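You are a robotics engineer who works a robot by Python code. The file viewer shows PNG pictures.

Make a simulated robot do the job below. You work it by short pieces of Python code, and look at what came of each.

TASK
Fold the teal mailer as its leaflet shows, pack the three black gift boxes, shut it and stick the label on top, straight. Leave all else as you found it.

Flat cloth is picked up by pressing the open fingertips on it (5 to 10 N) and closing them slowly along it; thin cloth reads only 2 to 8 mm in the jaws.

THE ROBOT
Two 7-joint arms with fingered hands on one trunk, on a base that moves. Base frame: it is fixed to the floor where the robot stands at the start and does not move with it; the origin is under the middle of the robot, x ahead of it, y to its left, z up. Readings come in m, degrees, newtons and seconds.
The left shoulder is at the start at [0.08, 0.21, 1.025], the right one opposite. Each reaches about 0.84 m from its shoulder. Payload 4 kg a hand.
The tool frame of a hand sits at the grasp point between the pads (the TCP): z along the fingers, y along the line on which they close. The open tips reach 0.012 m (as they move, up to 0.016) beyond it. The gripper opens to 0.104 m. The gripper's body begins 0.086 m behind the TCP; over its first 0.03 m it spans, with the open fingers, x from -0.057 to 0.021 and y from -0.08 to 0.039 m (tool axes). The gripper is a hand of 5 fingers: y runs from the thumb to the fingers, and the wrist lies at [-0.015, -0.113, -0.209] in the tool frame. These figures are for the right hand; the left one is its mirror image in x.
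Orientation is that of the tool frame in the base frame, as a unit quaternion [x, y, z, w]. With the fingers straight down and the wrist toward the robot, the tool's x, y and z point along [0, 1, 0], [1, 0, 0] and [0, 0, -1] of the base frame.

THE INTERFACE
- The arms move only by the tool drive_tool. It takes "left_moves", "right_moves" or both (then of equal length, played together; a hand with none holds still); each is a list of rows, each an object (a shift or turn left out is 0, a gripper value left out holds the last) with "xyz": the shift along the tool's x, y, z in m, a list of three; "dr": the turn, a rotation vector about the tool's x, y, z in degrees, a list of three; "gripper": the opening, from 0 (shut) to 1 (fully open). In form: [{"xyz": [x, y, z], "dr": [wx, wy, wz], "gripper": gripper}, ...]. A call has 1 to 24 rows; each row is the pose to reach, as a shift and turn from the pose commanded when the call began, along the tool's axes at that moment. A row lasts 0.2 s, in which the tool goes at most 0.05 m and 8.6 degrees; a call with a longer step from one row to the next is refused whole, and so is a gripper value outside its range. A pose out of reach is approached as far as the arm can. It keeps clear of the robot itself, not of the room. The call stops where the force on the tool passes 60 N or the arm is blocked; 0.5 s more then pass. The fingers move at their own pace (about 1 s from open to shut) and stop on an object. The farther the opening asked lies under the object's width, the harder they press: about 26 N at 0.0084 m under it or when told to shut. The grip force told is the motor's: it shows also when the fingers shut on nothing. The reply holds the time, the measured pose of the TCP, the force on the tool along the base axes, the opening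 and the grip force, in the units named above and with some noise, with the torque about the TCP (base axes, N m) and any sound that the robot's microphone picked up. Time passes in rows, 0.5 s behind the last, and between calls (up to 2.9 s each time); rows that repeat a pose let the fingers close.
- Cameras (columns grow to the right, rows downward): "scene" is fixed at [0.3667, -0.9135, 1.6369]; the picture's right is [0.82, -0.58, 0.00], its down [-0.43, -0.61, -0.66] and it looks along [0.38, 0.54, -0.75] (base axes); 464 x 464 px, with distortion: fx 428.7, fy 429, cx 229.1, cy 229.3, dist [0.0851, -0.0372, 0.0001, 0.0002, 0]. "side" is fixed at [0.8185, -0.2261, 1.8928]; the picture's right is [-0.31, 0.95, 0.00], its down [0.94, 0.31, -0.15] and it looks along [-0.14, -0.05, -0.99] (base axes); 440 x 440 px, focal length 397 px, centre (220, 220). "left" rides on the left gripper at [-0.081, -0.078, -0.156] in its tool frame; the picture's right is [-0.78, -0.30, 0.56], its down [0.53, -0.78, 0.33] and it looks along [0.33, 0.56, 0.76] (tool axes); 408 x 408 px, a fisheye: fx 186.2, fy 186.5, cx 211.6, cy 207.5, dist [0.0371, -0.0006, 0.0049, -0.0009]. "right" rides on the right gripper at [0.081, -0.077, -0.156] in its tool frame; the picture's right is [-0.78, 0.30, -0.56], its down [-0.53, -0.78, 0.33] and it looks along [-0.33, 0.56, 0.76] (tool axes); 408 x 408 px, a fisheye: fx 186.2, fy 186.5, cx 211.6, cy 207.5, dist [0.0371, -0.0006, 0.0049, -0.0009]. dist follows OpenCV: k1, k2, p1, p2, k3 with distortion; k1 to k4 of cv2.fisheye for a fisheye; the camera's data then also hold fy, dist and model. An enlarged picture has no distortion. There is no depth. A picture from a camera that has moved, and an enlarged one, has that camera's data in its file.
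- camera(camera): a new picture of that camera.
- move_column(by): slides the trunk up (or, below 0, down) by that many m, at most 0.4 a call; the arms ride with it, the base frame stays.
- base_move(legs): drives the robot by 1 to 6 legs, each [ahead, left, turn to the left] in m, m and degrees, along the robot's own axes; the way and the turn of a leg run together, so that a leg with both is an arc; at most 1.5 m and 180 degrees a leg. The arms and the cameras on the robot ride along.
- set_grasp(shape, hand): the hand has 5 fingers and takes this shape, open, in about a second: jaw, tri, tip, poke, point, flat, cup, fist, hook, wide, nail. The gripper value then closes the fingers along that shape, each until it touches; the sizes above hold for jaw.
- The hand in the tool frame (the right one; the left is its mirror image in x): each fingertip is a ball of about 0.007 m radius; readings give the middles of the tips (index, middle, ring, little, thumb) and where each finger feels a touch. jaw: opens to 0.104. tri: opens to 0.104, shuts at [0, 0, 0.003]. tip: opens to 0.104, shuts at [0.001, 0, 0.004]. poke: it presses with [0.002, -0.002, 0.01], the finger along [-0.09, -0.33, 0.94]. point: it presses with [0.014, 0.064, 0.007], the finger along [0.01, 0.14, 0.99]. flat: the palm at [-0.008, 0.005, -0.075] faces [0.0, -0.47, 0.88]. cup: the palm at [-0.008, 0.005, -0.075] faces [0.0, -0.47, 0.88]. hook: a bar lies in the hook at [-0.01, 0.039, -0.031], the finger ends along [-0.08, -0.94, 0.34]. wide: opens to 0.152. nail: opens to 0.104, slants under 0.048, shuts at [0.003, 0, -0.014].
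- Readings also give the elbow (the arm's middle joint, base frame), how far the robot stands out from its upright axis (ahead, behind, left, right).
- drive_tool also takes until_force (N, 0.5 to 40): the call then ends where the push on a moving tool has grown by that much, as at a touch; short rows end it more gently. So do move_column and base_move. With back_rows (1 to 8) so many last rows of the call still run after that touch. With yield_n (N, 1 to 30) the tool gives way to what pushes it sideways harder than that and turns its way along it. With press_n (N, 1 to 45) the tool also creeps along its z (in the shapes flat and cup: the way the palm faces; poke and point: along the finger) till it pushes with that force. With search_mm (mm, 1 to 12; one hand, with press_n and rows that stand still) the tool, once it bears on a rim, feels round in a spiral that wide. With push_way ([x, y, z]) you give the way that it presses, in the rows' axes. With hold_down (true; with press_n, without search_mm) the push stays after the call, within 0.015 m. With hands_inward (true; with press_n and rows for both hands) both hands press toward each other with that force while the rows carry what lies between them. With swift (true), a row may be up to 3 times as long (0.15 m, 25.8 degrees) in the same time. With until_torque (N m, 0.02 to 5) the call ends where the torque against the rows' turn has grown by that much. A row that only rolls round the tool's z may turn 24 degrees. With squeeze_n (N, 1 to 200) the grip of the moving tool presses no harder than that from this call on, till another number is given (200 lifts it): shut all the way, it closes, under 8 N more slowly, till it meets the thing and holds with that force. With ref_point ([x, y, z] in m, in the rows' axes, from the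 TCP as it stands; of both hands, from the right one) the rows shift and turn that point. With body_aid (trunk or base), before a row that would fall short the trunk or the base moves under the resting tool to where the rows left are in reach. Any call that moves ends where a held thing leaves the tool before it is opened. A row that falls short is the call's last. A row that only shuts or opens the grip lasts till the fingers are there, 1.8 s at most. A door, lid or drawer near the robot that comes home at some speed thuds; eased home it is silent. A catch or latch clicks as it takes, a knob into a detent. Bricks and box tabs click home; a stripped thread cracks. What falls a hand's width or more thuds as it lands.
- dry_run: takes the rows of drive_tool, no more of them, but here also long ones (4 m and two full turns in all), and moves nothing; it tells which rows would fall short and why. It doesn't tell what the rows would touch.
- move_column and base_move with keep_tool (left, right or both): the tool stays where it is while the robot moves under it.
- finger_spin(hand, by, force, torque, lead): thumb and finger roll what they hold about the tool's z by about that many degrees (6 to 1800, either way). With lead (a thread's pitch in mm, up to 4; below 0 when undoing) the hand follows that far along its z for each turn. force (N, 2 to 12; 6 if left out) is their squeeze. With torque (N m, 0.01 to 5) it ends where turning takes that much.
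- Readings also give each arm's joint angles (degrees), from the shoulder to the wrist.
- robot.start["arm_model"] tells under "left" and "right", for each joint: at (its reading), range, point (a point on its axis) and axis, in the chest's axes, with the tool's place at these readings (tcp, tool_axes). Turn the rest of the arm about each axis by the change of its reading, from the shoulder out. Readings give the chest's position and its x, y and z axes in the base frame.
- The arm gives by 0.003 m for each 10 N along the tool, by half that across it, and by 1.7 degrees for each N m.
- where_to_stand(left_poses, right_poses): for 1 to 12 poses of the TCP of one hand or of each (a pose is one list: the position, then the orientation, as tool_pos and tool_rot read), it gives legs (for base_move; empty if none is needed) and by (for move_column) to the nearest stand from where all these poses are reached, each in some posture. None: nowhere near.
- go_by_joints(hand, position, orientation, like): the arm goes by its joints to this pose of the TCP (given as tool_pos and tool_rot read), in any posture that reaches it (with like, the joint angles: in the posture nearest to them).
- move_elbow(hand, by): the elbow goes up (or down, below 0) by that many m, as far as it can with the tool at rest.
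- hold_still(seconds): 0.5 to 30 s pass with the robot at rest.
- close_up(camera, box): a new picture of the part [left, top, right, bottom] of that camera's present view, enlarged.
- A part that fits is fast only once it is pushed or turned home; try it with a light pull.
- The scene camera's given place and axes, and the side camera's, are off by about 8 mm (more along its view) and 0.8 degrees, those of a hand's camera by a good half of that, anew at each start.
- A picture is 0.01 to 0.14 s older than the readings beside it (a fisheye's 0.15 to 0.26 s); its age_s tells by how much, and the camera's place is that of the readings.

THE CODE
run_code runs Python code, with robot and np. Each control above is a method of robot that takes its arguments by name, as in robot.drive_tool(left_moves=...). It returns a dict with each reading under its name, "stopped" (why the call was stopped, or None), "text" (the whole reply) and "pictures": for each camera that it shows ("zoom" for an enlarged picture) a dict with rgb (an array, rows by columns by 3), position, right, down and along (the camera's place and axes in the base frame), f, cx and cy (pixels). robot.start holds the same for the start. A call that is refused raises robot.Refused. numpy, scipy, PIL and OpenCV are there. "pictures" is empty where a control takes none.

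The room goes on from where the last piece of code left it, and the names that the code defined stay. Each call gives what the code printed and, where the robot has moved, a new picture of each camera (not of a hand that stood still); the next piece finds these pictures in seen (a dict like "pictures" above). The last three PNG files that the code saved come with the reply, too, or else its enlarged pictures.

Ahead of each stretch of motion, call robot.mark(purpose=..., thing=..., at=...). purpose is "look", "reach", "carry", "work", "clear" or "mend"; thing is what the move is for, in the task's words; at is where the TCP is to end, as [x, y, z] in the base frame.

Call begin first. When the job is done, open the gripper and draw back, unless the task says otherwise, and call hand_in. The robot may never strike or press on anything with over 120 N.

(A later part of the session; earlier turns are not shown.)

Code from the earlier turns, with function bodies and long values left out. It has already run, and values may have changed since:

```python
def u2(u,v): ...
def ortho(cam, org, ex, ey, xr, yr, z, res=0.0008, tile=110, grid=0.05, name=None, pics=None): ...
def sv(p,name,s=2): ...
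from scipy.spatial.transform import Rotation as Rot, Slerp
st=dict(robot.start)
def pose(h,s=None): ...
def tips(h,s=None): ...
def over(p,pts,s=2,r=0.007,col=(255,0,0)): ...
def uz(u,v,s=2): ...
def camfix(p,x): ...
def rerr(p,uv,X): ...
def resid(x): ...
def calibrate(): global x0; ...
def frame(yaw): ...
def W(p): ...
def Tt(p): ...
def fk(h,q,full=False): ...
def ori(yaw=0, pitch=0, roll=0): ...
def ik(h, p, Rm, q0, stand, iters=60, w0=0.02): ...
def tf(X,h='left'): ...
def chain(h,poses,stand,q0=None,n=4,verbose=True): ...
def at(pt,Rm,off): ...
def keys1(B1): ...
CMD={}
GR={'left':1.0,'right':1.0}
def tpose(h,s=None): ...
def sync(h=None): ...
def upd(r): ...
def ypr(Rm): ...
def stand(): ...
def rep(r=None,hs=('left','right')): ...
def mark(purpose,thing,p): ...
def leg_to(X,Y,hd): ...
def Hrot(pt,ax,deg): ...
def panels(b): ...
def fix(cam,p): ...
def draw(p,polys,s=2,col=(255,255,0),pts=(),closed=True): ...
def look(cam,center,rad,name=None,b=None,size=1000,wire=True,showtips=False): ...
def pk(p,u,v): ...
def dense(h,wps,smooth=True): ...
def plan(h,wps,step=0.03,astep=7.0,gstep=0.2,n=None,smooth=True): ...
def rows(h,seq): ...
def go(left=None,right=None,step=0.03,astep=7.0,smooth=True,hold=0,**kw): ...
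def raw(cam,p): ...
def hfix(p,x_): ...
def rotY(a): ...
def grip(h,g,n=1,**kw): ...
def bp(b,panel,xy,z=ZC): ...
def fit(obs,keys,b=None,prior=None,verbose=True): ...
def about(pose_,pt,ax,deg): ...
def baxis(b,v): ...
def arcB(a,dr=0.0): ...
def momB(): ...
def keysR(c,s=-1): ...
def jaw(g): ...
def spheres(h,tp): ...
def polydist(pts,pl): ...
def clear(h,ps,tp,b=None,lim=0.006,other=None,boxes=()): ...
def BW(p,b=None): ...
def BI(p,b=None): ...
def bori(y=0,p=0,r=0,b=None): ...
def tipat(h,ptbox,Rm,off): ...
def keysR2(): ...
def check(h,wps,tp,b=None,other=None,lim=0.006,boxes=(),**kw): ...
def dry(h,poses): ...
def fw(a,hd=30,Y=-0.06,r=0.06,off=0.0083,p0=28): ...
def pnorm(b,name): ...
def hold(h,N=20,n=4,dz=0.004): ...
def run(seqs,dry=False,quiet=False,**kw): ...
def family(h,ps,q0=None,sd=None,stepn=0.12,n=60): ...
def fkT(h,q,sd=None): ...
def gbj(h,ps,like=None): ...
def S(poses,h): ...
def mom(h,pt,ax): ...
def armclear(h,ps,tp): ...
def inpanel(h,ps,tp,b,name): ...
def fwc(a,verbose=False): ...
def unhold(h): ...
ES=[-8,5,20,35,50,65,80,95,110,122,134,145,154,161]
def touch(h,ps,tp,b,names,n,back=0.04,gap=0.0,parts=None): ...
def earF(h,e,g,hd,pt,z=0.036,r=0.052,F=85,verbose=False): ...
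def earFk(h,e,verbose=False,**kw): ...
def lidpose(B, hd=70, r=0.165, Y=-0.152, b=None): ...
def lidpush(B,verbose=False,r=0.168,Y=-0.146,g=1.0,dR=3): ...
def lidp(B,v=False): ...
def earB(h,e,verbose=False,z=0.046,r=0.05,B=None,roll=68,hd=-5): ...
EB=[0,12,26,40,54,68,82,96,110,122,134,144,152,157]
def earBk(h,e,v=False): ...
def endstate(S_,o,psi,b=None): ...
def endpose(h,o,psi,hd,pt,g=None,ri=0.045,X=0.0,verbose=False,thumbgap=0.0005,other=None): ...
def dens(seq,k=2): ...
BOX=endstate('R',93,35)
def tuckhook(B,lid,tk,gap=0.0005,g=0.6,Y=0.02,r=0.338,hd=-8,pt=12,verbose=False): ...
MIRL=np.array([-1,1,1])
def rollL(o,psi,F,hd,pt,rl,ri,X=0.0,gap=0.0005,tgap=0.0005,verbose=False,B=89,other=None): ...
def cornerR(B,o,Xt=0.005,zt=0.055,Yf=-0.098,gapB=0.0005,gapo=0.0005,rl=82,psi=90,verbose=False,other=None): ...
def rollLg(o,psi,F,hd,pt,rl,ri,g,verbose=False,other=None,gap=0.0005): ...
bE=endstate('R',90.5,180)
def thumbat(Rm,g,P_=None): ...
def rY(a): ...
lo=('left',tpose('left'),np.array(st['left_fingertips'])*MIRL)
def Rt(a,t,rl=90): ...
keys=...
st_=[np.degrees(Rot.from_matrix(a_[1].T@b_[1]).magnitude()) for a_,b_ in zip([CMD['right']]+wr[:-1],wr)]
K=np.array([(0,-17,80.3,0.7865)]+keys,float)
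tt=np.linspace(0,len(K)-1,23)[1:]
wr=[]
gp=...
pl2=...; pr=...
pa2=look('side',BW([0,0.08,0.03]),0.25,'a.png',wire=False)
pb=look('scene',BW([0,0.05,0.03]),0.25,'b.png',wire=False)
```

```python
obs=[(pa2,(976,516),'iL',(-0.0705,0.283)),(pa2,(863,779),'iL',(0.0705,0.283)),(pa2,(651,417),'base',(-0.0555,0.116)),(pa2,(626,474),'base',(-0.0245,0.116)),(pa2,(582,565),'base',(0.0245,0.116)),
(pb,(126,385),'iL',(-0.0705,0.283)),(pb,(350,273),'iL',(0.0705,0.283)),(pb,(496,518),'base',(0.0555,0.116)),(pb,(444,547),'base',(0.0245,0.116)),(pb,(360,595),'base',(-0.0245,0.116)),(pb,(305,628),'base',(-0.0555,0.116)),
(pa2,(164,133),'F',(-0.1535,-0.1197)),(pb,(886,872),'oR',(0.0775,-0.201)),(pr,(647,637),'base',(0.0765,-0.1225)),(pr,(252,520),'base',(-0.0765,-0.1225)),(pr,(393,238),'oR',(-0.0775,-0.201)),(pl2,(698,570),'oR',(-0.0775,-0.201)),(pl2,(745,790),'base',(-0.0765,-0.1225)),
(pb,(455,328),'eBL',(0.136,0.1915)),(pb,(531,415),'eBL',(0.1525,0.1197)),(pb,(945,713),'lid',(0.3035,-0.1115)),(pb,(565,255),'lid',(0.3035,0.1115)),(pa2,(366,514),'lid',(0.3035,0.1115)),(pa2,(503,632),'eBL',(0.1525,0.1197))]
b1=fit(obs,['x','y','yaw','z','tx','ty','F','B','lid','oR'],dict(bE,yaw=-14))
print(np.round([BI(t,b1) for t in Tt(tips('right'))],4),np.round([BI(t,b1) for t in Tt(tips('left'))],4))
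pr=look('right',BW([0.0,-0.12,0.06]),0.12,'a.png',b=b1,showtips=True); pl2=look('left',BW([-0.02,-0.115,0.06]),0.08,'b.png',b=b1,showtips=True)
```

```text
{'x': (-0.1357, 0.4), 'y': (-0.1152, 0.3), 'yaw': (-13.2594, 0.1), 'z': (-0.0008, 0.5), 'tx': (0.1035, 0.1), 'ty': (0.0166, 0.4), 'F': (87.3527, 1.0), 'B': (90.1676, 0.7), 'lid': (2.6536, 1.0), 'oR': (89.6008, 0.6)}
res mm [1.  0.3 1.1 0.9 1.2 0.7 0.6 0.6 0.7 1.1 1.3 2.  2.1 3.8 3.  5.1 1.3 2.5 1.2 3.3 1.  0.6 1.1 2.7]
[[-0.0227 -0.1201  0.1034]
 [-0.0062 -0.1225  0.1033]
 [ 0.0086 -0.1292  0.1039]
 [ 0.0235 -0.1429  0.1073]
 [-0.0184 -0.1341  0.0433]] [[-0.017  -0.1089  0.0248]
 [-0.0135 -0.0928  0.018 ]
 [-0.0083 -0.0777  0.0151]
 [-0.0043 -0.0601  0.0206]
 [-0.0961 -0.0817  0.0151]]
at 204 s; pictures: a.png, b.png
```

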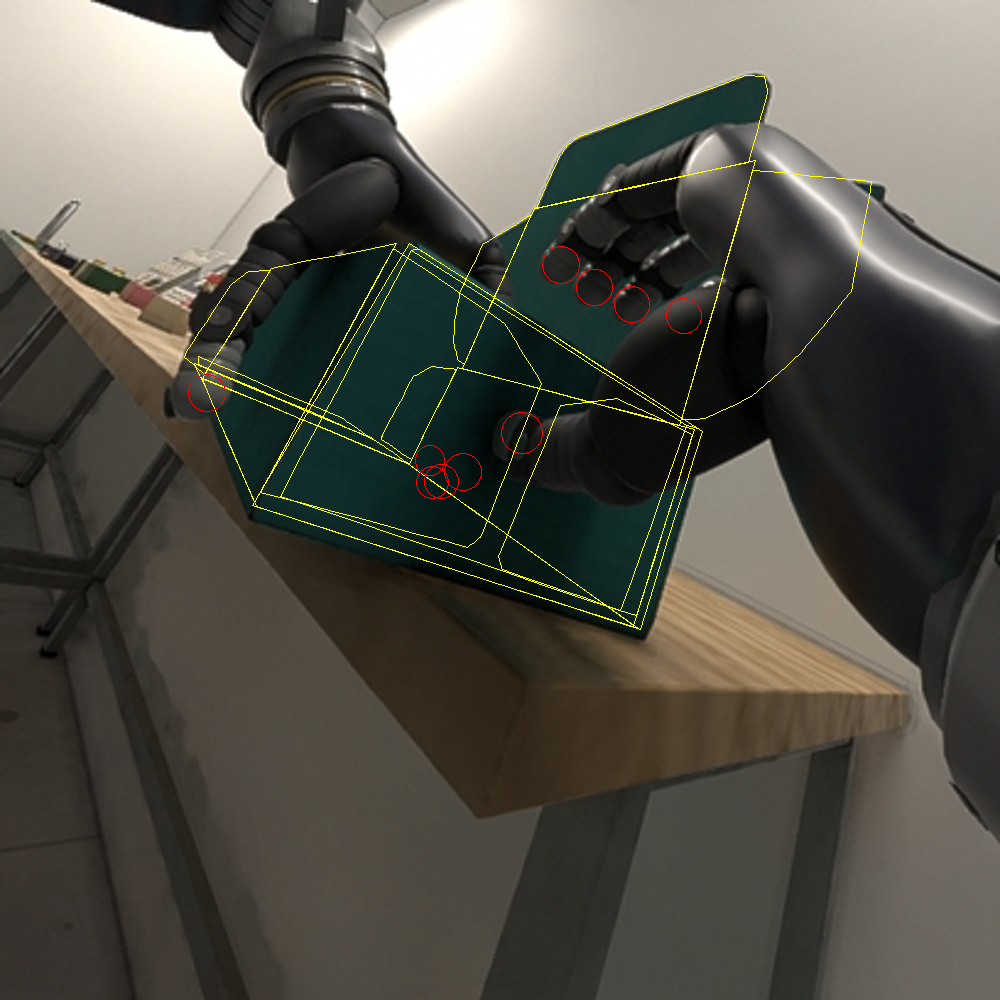

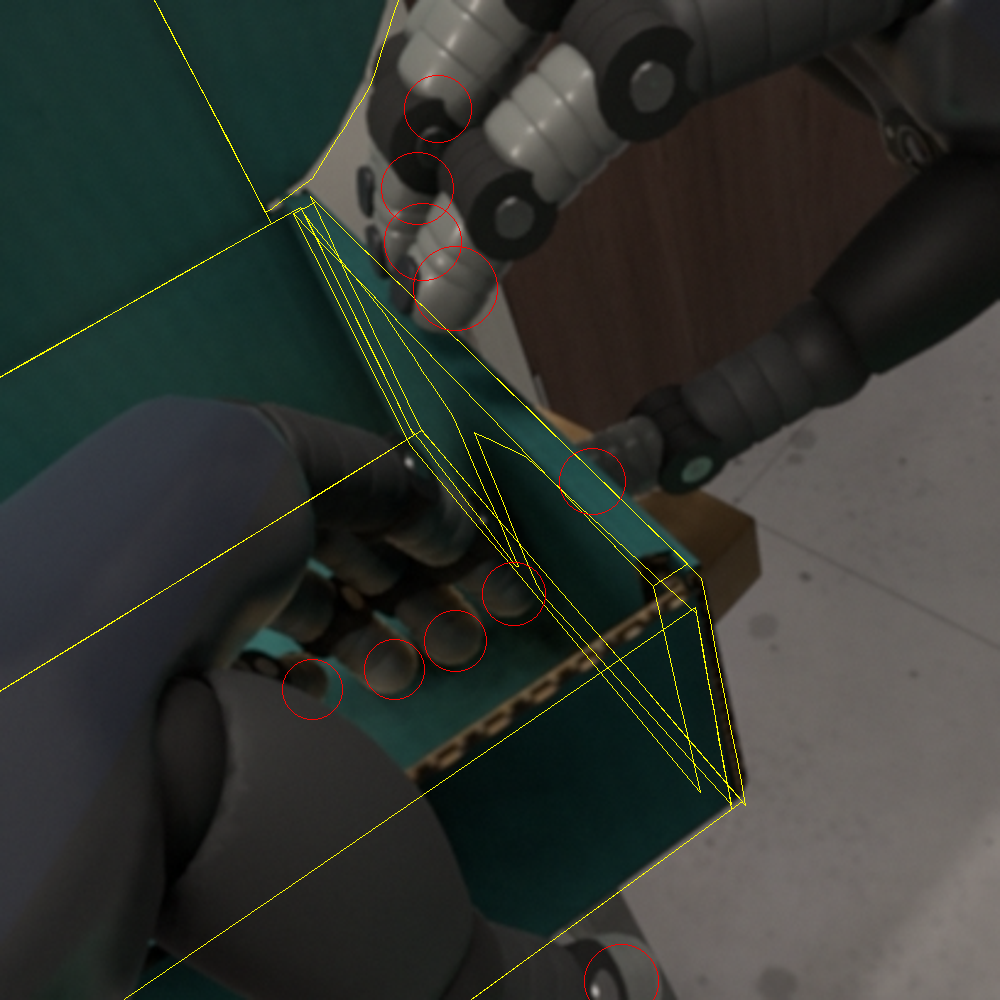

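```python
BOX.update({k:b1[k] for k in ('x','y','yaw')}); BOX.update(F=89,B=90,lid=2.6)
ey=BW([0,1,0])-BW([0,0,0]); ex=BW([1,0,0])-BW([0,0,0]); bE=endstate('R',90,180)
pc_,Rc_=CMD['right']; tpR=np.array(st['right_fingertips']); thc=pc_+Rc_@tpR[4]
q1=about((pc_,Rc_),thc,ex,-4.5); q1=(q1[0]-ey*0.0015+[0,0,-0.004],q1[1])
g=GR['right']
sr=[(q1[0]+[0,0,-d],q1[1],g) for d in (0,0.004,0.008,0.012,0.015,0.018,0.021)]
off=tpose('right')[0]-pc_
for w in (sr[0],sr[-1]): print(np.round([BI(w[0]+off+w[1]@t) for t in tpR],4),clear('right',(w[0]+off,w[1]),tpR,bE,lim=0.006,other=('left',tpose('left'),np.array(st['left_fingertips'])*MIRL)))
if run({'right':list(sr)},dry=True):
    mark('work','top fold of the right end',sr[-1][0])
    r=run({'right':list(sr)},until_force=20); rep(hs=['left']); print([k for k in r.keys() if not k.startswith(('left_','right_'))])
    print(np.round([BI(t) for t in Tt(tips('right'))],4))
    pl2=look('left',BW([-0.02,-0.115,0.06]),0.08,'b.png',b=bE,wire=False); pb=look('scene',BW([0.03,-0.115,0.04]),0.08,'a.png',wire=False)
```

```text
[[-0.0227 -0.1172  0.0983]
 [-0.0062 -0.1195  0.0983]
 [ 0.0087 -0.1261  0.0993]
 [ 0.0237 -0.1394  0.1036]
 [-0.0185 -0.1352  0.0393]] {'thbT:oR': 4, 'OTHER thbT/idx2': 13}
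[[-0.0227 -0.1172  0.0773]
 [-0.0062 -0.1195  0.0773]
 [ 0.0087 -0.1261  0.0783]
 [ 0.0237 -0.1394  0.0826]
 [-0.0185 -0.1352  0.0183]] {'idx2:eFR': 2, 'idxT:eFR': -1, 'midT:eFR': 6, 'idx2:oR': -6, 'idxT:oR': -3, 'mid2:oR': -4, 'midT:oR': -5, 'rng2:oR': 0, 'rngT:oR': -5, 'thbT:oR': 4, 'idx2:sR': -6, 'idxT:sR': -6, 'mid2:sR': -4, 'midT:sR': -6, 'rng2:sR': 0, 'rngT:sR': -5, 'idx2:iR': -3, 'idxT:iR': -8, 'mid2:iR': -1, 'midT:iR': -5, 'rng2:iR': 6, 'rngT:iR': 1, 'OTHER idxT/idx1': 8}
7 rows; dry: ['every row is in reach']
!! off right [-0.001  -0.0057  0.0049] 1.1
t 205.5 stopped: None ['left_touch: [[-0.0092, 0.0449, 0.0104], -, -, -, -]', 'right_touch: [[0.0064, 0.0249, 0.0052], [-0.0112, 0.026, 0.0066], [-0.0274, 0.0236, 0.005], -, [0.0056, -0.027, 0.0115]]', "right joints allow a turn about the tool's z of: [250.0, -80.0]"]
   right [-0.1842 -0.2371  0.0571] [68.3 75.4 -0.2] F [ -2.1 -13.2  16.2] open 0.0398 ff 0.9 q [15, 10, 0, 65, 113, -90, -106]
t 205.5 stopped: None ['left_touch: [[-0.0092, 0.0449, 0.0104], -, -, -, -]', 'right_touch: [[0.0064, 0.0249, 0.0052], [-0.0112, 0.026, 0.0066], [-0.0274, 0.0236, 0.005], -, [0.0056, -0.027, 0.0115]]', "right joints allow a turn about the tool's z of: [250.0, -80.0]"]
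   left [-0.2123 -0.1916  0.0228] [-30.5   6.2 -22.1] F [ 2.7 12.6 -3.6] open 0.0668 ff 0.0 q [-57, 14, 45, 103, 20, -76, -10]
['stopped', 'text', 'time', "right joints allow a turn about the tool's z of", 'trunk travel left (down, up)', 'robot x, y, heading', 'stands out', 'chest position', 'chest axes', 'pictures']
[[-0.0229 -0.1178  0.0859]
 [-0.0062 -0.1198  0.0849]
 [ 0.0079 -0.1275  0.0826]
 [ 0.0227 -0.141   0.087 ]
 [-0.0217 -0.1324  0.0331]]
at 205 s; pictures: scene, right, side, b.png, a.png
```

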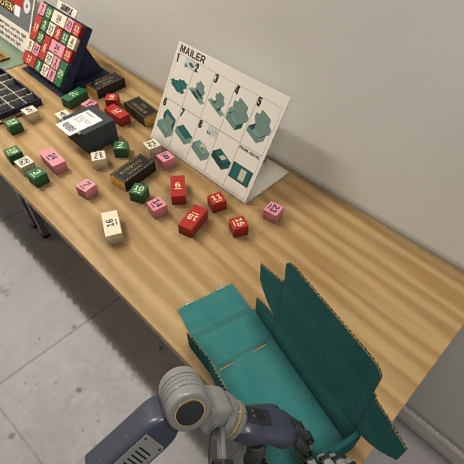

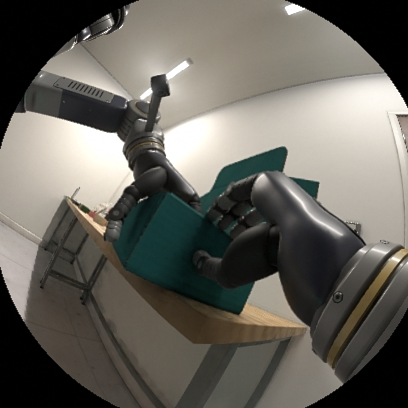

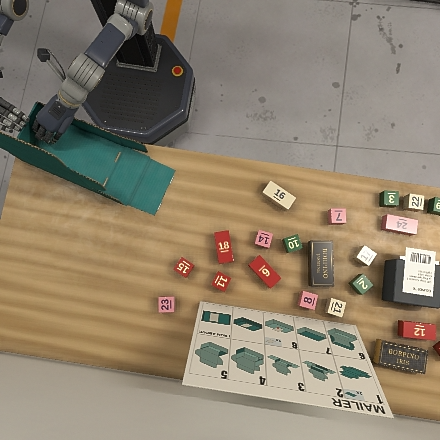

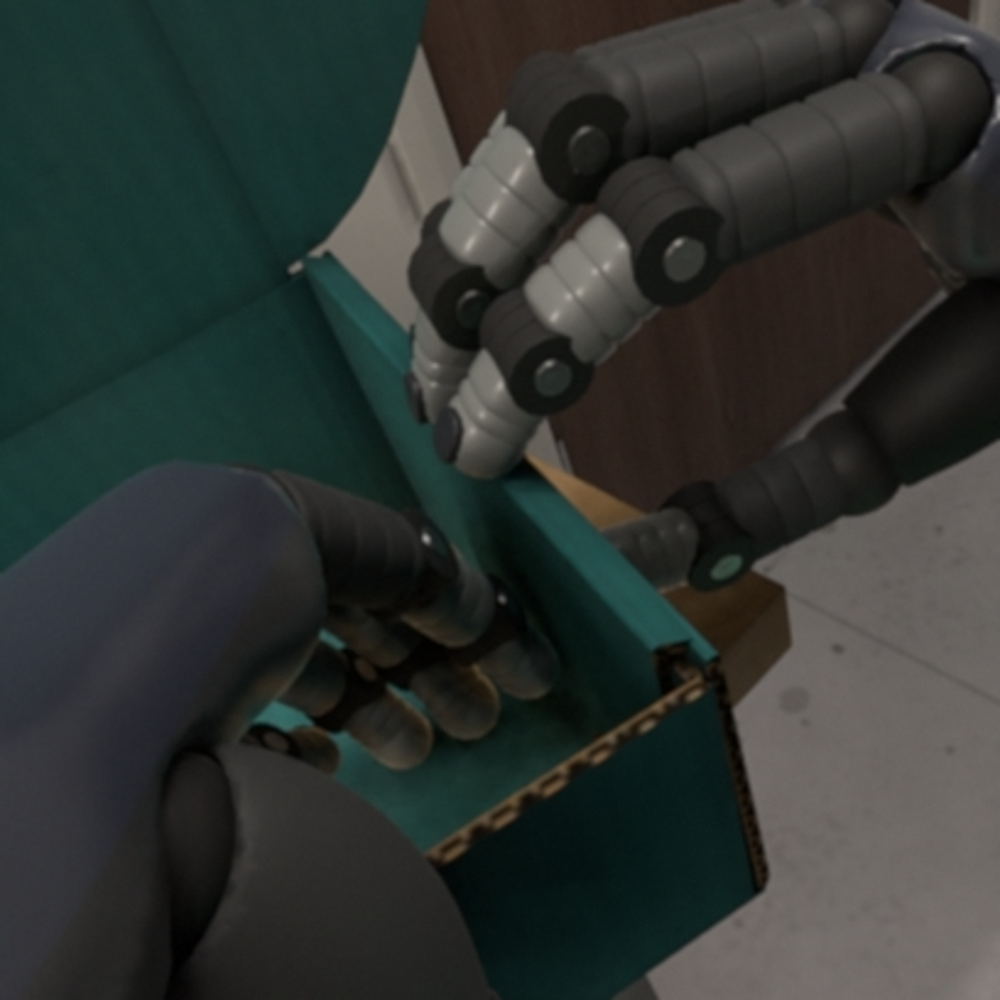

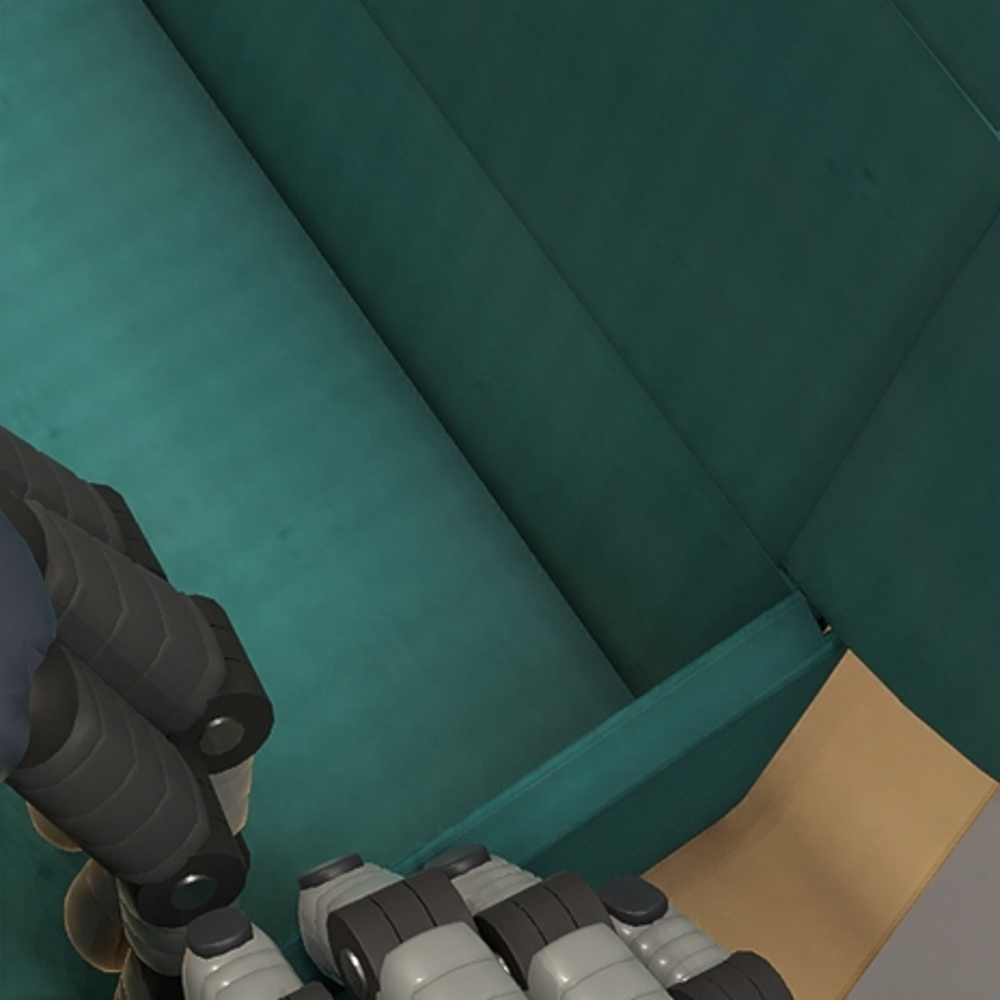

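```python
print(np.round(tpose('left')[0]-CMD['left'][0],4), np.round((tpose('left')[0]-CMD['left'][0])@ey,4), np.round(np.array(st['left_fingertips']),4))
pL,RL=CMD['left']; pR,RR=CMD['right']
ts=[0.2,0.4,0.6,0.75,0.88,1.0]
sl=[(pL+ey*0.0115*t,RL,GR['left']) for t in ts]; sr=[(pR-ey*0.0044*min(1,t/0.7),RR,GR['right']) for t in ts]
mark('work','tabs of the right end',sl[-1][0])
r=run({'left':sl,'right':sr}); print([k for k in r.keys() if not k.startswith(('left_','right_'))])
print(np.round([BI(t) for t in Tt(tips('right'))],4),np.round([BI(t) for t in Tt(tips('left'))],4))
pl2=look('left',BW([-0.02,-0.115,0.05]),0.07,'b.png',b=bE,wire=False); pa=look('side',BW([0.02,-0.115,0.02]),0.06,'a.png',wire=False)
```

```text
[-0.0002  0.0053 -0.0033] 0.0051 [[-0.0069  0.0418  0.0037]
 [ 0.0115  0.0409  0.0035]
 [ 0.0274  0.0418  0.0003]
 [ 0.042   0.0417 -0.0116]
 [-0.0002 -0.0416  0.0025]]
!! off right [ 0.0002 -0.0023  0.0043] 0.8
t 207.2 stopped: None ['left_touch: [[-0.0116, 0.0477, 0.0112], -, -, -, -]', 'right_touch: [[0.0059, 0.0281, 0.0048], [-0.011, 0.0282, 0.0069], [-0.0281, 0.0256, 0.0063], -, [0.0038, -0.023, 0.0111]]', "left joints allow a turn about the tool's z of: [180.0, -210.0]", "right joints allow a turn about the tool's z of: [240.0, -80.0]"]
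   left [-0.2101 -0.1856  0.0252] [-31.8   6.6 -22.5] F [ 0.8  3.4 -1.1] open 0.0692 ff 0.1 q [-56, 14, 45, 103, 22, -78, -12]
   right [-0.1841 -0.2381  0.0565] [68.6 75.2 -0. ] F [ 0.7 -5.1 10.3] open 0.0414 ff 5.4 q [15, 10, 1, 64, 113, -91, -106]
['stopped', 'text', 'time', "left joints allow a turn about the tool's z of", "right joints allow a turn about the tool's z of", 'trunk travel left (down, up)', 'robot x, y, heading', 'stands out', 'chest position', 'chest axes', 'pictures']
[[-0.0225 -0.1169  0.0863]
 [-0.0056 -0.1203  0.087 ]
 [ 0.01   -0.1275  0.0841]
 [ 0.0221 -0.142   0.0831]
 [-0.0201 -0.1335  0.0367]] [[-0.0163 -0.1063  0.0294]
 [-0.0138 -0.0881  0.0219]
 [-0.0082 -0.0731  0.0189]
 [-0.0039 -0.0556  0.0242]
 [-0.0961 -0.0754  0.0186]]
at 207 s; pictures: scene, left, side, b.png, a.png
```

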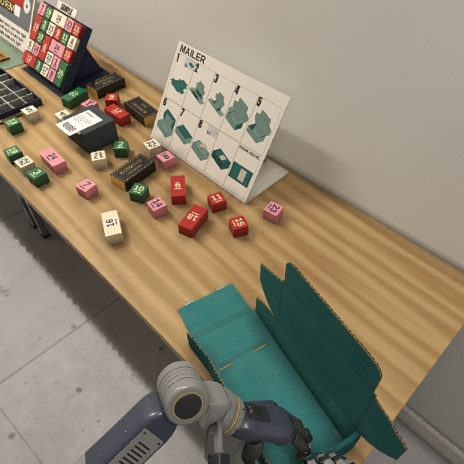

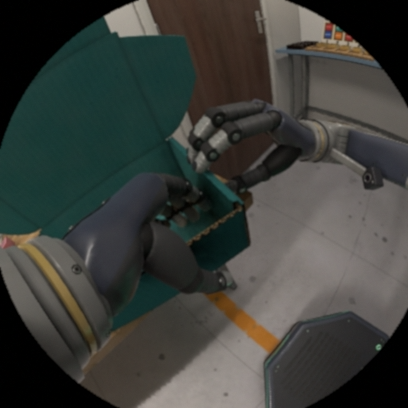

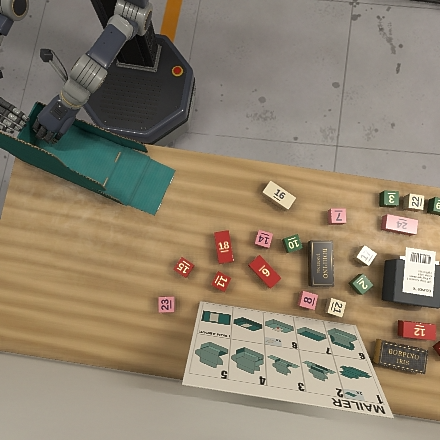

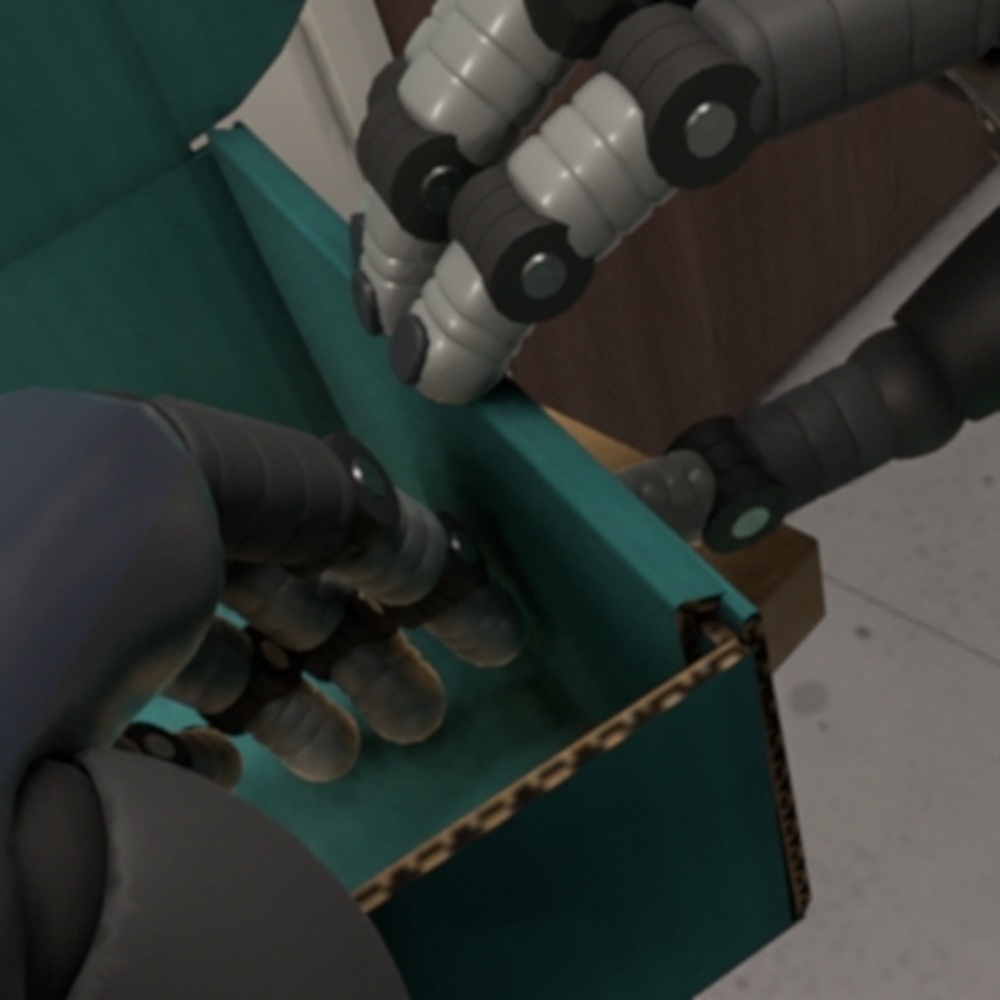

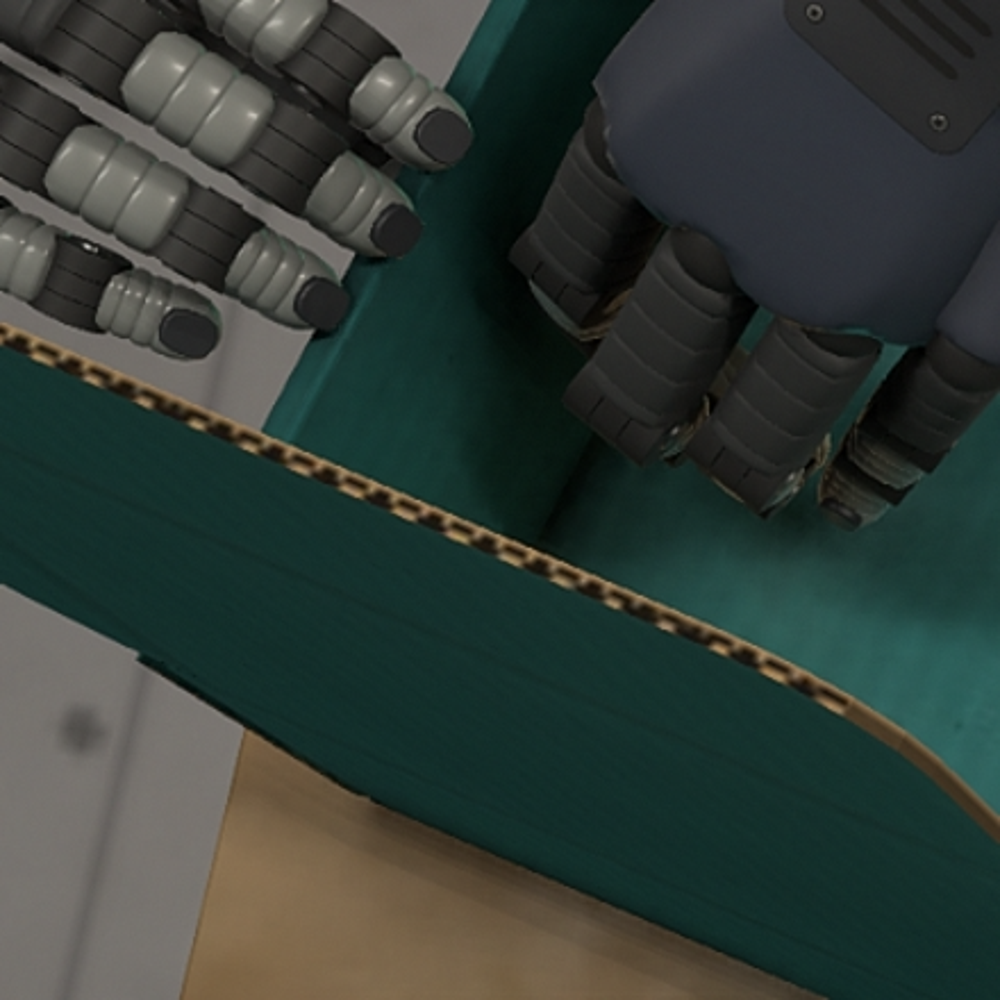

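```python
def touches(h,b=None):
    p,Rm=tpose(h); t=st.get(h+'_touch'); out=[]
    if t is None: return out
    if isinstance(t,str): t=eval(t.replace('-,','None,').replace('-]','None]'))
    return [None if (x is None or isinstance(x,str)) else np.round(BI(p+Rm@np.array(x,float),b),4).tolist() for x in t]
print(type(st['left_touch']),st['left_touch']); print(touches('left'),touches('right'))
pa2=look('side',BW([0,0.08,0.03]),0.25,'a.png',b=bE); pr=look('right',BW([0.0,-0.12,0.04]),0.1,'b.png',b=bE,wire=False); pb=look('scene',BW([0.07,-0.118,0.078]),0.03,'c.png',b=bE,wire=False)
```

```text
<class 'list'> [[-0.0116, 0.0477, 0.0112], None, None, None, None]
[[-0.0142, -0.1132, 0.0244], None, None, None, None] [[-0.0231, -0.1182, 0.0824], [-0.0061, -0.1185, 0.082], [0.0107, -0.1221, 0.0797], None, [-0.022, -0.1253, 0.0314]]
at 207 s; pictures: a.png, b.png, c.png
```

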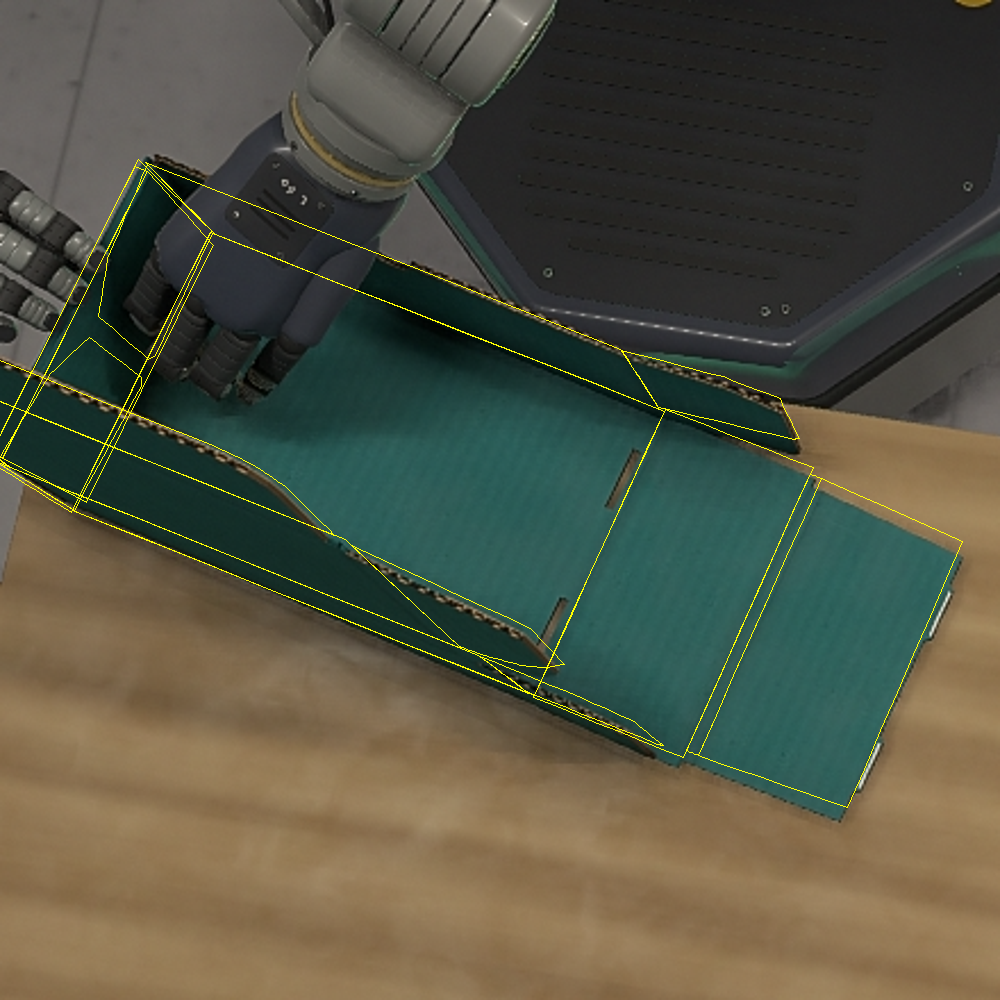

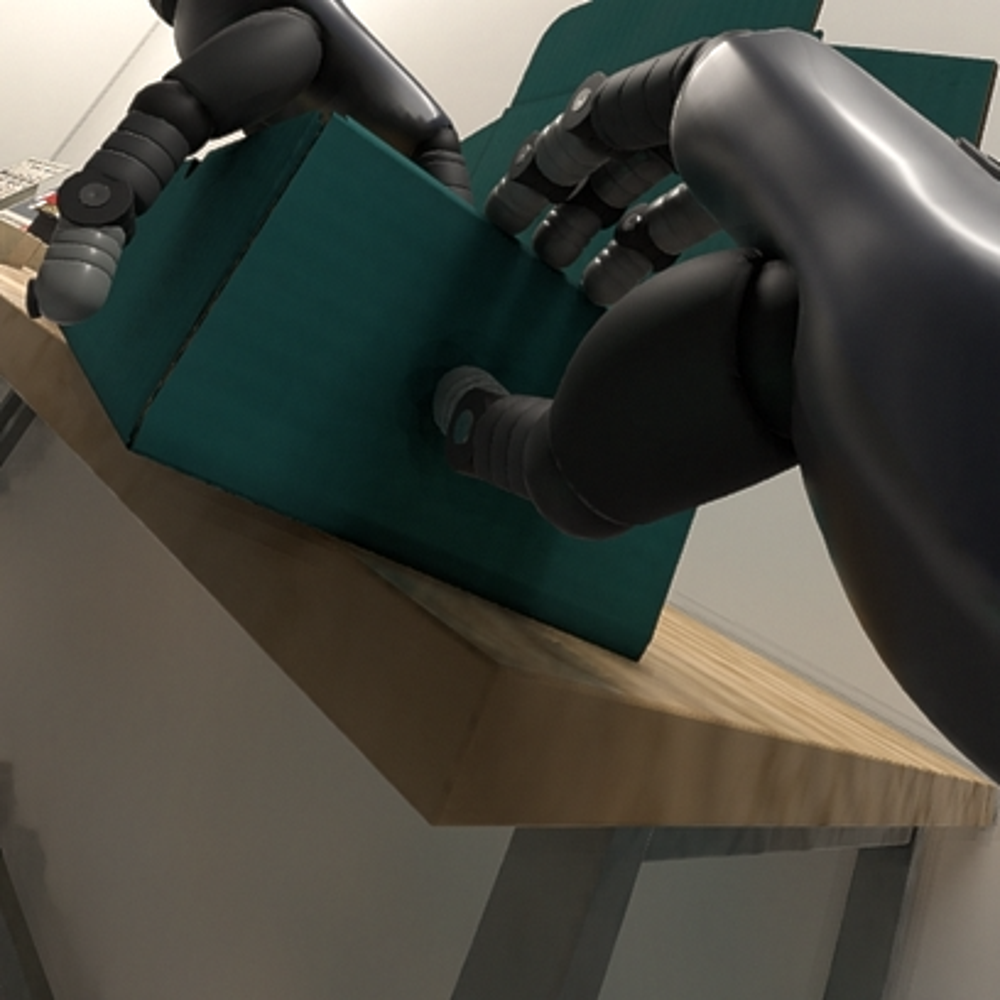

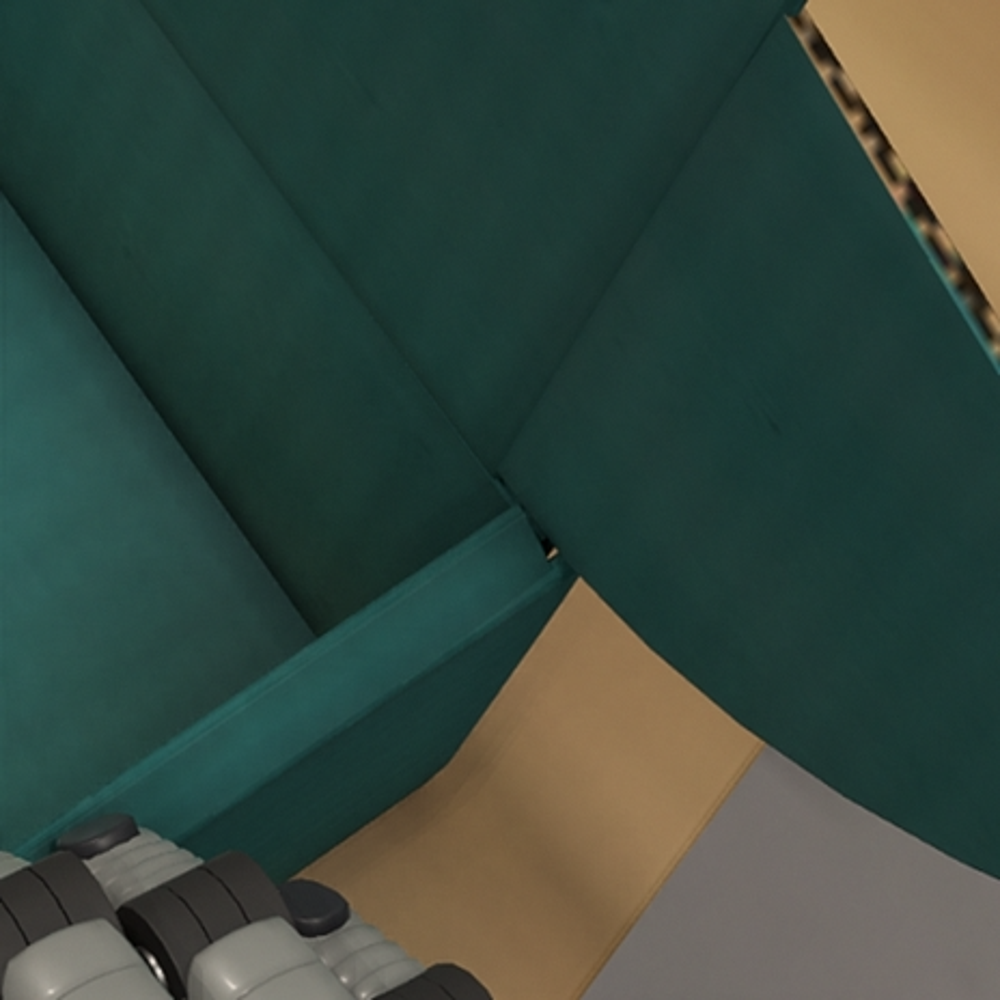

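```python
pL,RL=CMD['left']; pR,RR=CMD['right']
sl=[(pL-ey*a+[0,0,-b],RL,GR['left']) for a,b in ((0.003,0.001),(0.004,0.002),(0.004,0.003),(0.004,0.003),(0.004,0.003),(0.004,0.003))]
sr=[(pR+ey*a+[0,0,-b],RR,GR['right']) for a,b in ((0.001,0.001),(0.002,0.004),(0.002,0.007),(0.002,0.010),(0.002,0.013),(0.002,0.016))]
mark('work','top fold of the right end',sr[-1][0])
r=run({'left':sl,'right':sr},until_force=22); print([k for k in r.keys() if not k.startswith(('left_','right_'))])
print(touches('left'),touches('right'))
pl2=look('left',BW([-0.03,-0.115,0.06]),0.05,'b.png',b=bE,wire=False)
```

```text
!! off right [ 0.0008 -0.0036  0.0111] 2.0
t 208.8 stopped: None ['left_touch: [[-0.0095, 0.0465, 0.0118], -, -, -, -]', 'right_touch: [[0.0065, 0.0351, 0.0057], [-0.0111, 0.0347, 0.0062], [-0.0279, 0.0332, 0.0037], -, [0.0046, -0.0183, 0.0103]]', "left joints allow a turn about the tool's z of: [180.0, -210.0]", "right joints allow a turn about the tool's z of: [250.0, -80.0]", 'heard: click, click']
   left [-0.2124 -0.19    0.0243] [-31.5   7.  -22.5] F [3.8 5.5 1.4] open 0.0684 ff 0.1 q [-56, 14, 45, 103, 22, -76, -11]
   right [-0.1831 -0.2373  0.0473] [68.4 76.3 -0.6] F [-1.8 -8.8 24.4] open 0.0477 ff 4.4 q [15, 12, 1, 60, 114, -92, -109]
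['stopped', 'text', 'time', "left joints allow a turn about the tool's z of", "right joints allow a turn about the tool's z of", 'trunk travel left (down, up)', 'robot x, y, heading', 'stands out', 'chest position', 'chest axes', 'heard', 'pictures']
[[-0.0158, -0.1158, 0.0224], None, None, None, None] [[-0.0228, -0.115, 0.08], [-0.0054, -0.1172, 0.0796], [0.0109, -0.1224, 0.079], None, [-0.0216, -0.1235, 0.027]]
at 209 s; pictures: scene, right, left, side, b.png
```

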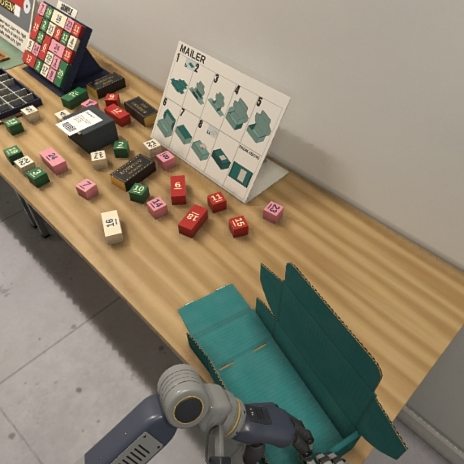

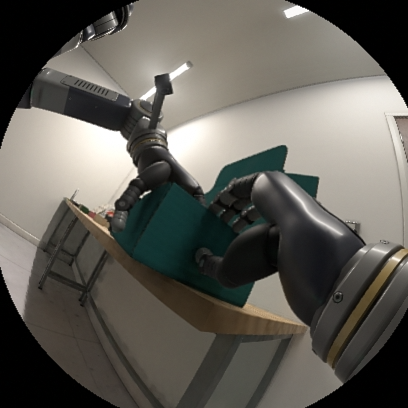

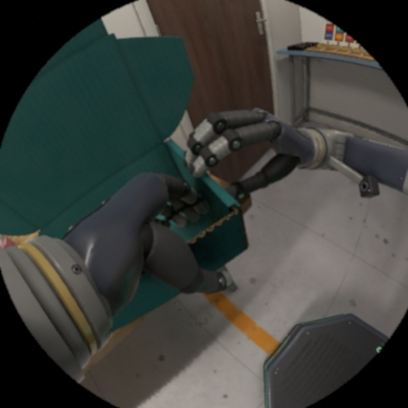

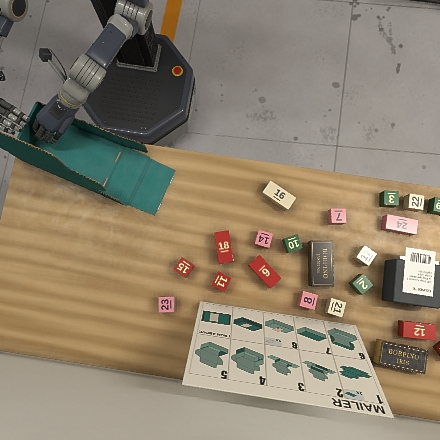

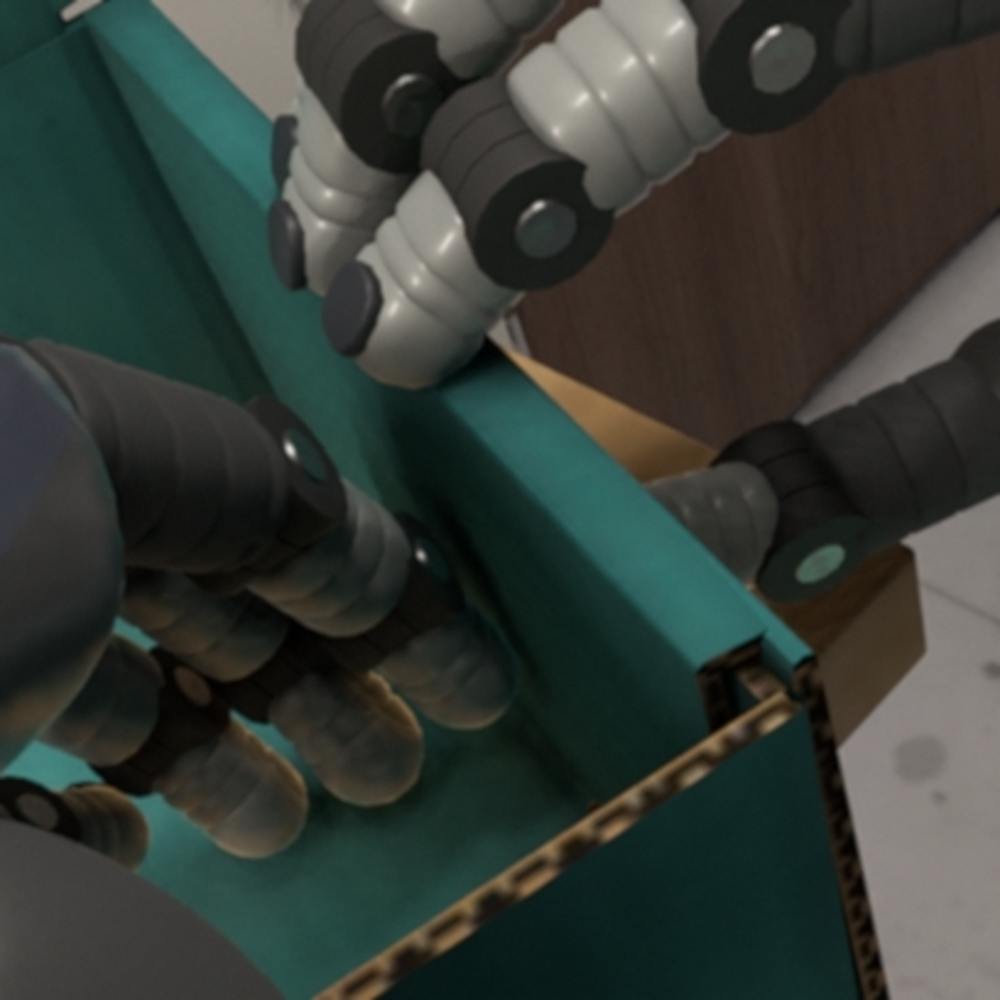

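```python
print(ES,EB)
pa2=look('side',BW([0,0.08,0.03]),0.25)
obs=[(pa2,(962,557),'iL',(-0.0705,0.283)),(pa2,(841,822),'iL',(0.0705,0.283)),(pa2,(637,452),'base',(-0.0555,0.116)),(pa2,(609,507),'base',(-0.0245,0.116)),(pa2,(563,599),'base',(0.0245,0.116)),(pa2,(152,158),'F',(-0.1535,-0.1197))]
b1=fit(obs,['x','y','yaw'],dict(bE,F=88)); BOX.update({k:b1[k] for k in ('x','y','yaw')})
BOX.update(F=86,B=86,lid=2.6,oR=90,sR=90,iR=90,eFR=90,eBR=90,eFL=-9,eBL=0)
NOW=dict(BOX)
def setbox(**kw): BOX.update(kw)
for yaw,x in ((12,-0.125),(20,-0.12)):
    setbox(x=x,y=-0.10,yaw=yaw,eFL=92,eBL=92)
    print('yaw',yaw)
    for k in [(0,0,35,66,0.5,0.04,-0.05),(12,6,38,66,0.5,0.04,-0.05),(24,10,45,64,0.5,0.04,-0.045),(36,12,55,60,0.5,0.04,-0.035),(48,12,65,57,0.55,0.04,-0.02),(61,12,75,54,0.6,0.042,-0.005)]:
        p=endpose('left',*k,verbose=True); print('     ',np.round(p[0],3))
BOX.update(NOW)
```

```text
[-8, 5, 20, 35, 50, 65, 80, 95, 110, 122, 134, 145, 154, 161] [0, 12, 26, 40, 54, 68, 82, 96, 110, 122, 134, 144, 152, 157]
{'x': (-0.1348, 0.6), 'y': (-0.1146, 0.5), 'yaw': (-14.5494, 0.2)}
res mm [0.3 0.8 0.6 0.9 0.7 1. ]
yaw 12
0 0 g 0.50 ('mid1', 'iL', -37) ri [0.026 0.04  0.055] thumb [-0.08   0.254 -0.106] {'mid1:iL': 1, 'rng1:iL': 3}
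      [-0.245  0.128 -0.074]
12 6 g 0.50 ('mid1', 'iL', -31) ri [0.028 0.04  0.055] thumb [-0.079  0.264 -0.067] {'mid1:iL': 1, 'mid2:iL': 3}
      [-0.247  0.137 -0.035]
24 10 g 0.50 ('mid1', 'iL', -22) ri [0.03  0.04  0.053] thumb [-0.074  0.264 -0.027] {'idx2:iL': 2, 'mid1:iL': 1, 'mid2:iL': 2}
      [-0.242  0.136  0.005]
36 12 g 0.50 ('idx1', 'iL', -15) ri [0.034 0.04  0.05 ] thumb [-0.064  0.257  0.008] {'idx1:iL': 0, 'idx2:iL': 1, 'mid1:iL': 3, 'mid2:iL': 3}
      [-0.23   0.128  0.039]
48 12 g 0.55 ('idx2', 'iL', -8) ri [0.037 0.04  0.047] thumb [-0.047  0.245  0.031] {'idx2:iL': 0, 'idxT:iL': 2, 'mid2:iL': 3}
      [-0.211  0.116  0.063]
61 12 g 0.60 ('idxT', 'iL', -4) ri [0.041 0.042 0.047] thumb [-0.028  0.23   0.05 ] {'idx2:iL': 1, 'idxT:iL': 0, 'mid2:iL': 3}
      [-0.19   0.1    0.083]
yaw 20
0 0 g 0.50 ('mid1', 'iL', -37) ri [0.026 0.04  0.055] thumb [-0.08   0.254 -0.106] {'mid1:iL': 1, 'rng1:iL': 3}
      [-0.271  0.109 -0.074]
12 6 g 0.50 ('mid1', 'iL', -31) ri [0.028 0.04  0.055] thumb [-0.079  0.264 -0.067] {'mid1:iL': 1, 'mid2:iL': 3}
      [-0.274  0.118 -0.035]
24 10 g 0.50 ('mid1', 'iL', -22) ri [0.03  0.04  0.053] thumb [-0.074  0.264 -0.027] {'idx2:iL': 2, 'mid1:iL': 1, 'mid2:iL': 2}
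      [-0.269  0.117  0.005]
36 12 g 0.50 ('idx1', 'iL', -15) ri [0.034 0.04  0.05 ] thumb [-0.064  0.257  0.008] {'idx1:iL': 0, 'idx2:iL': 1, 'mid1:iL': 3, 'mid2:iL': 3}
      [-0.256  0.111  0.039]
48 12 g 0.55 ('idx2', 'iL', -8) ri [0.037 0.04  0.047] thumb [-0.047  0.245  0.031] {'idx2:iL': 1, 'idxT:iL': 2, 'mid2:iL': 3}
      [-0.236  0.102  0.063]
61 12 g 0.60 ('idxT', 'iL', -4) ri [0.041 0.042 0.047] thumb [-0.028  0.23   0.05 ] {'idx2:iL': 1, 'idxT:iL': 0, 'mid2:iL': 3}
      [-0.212  0.089  0.083]
at 209 s; pictures: 656_zoom.png
```

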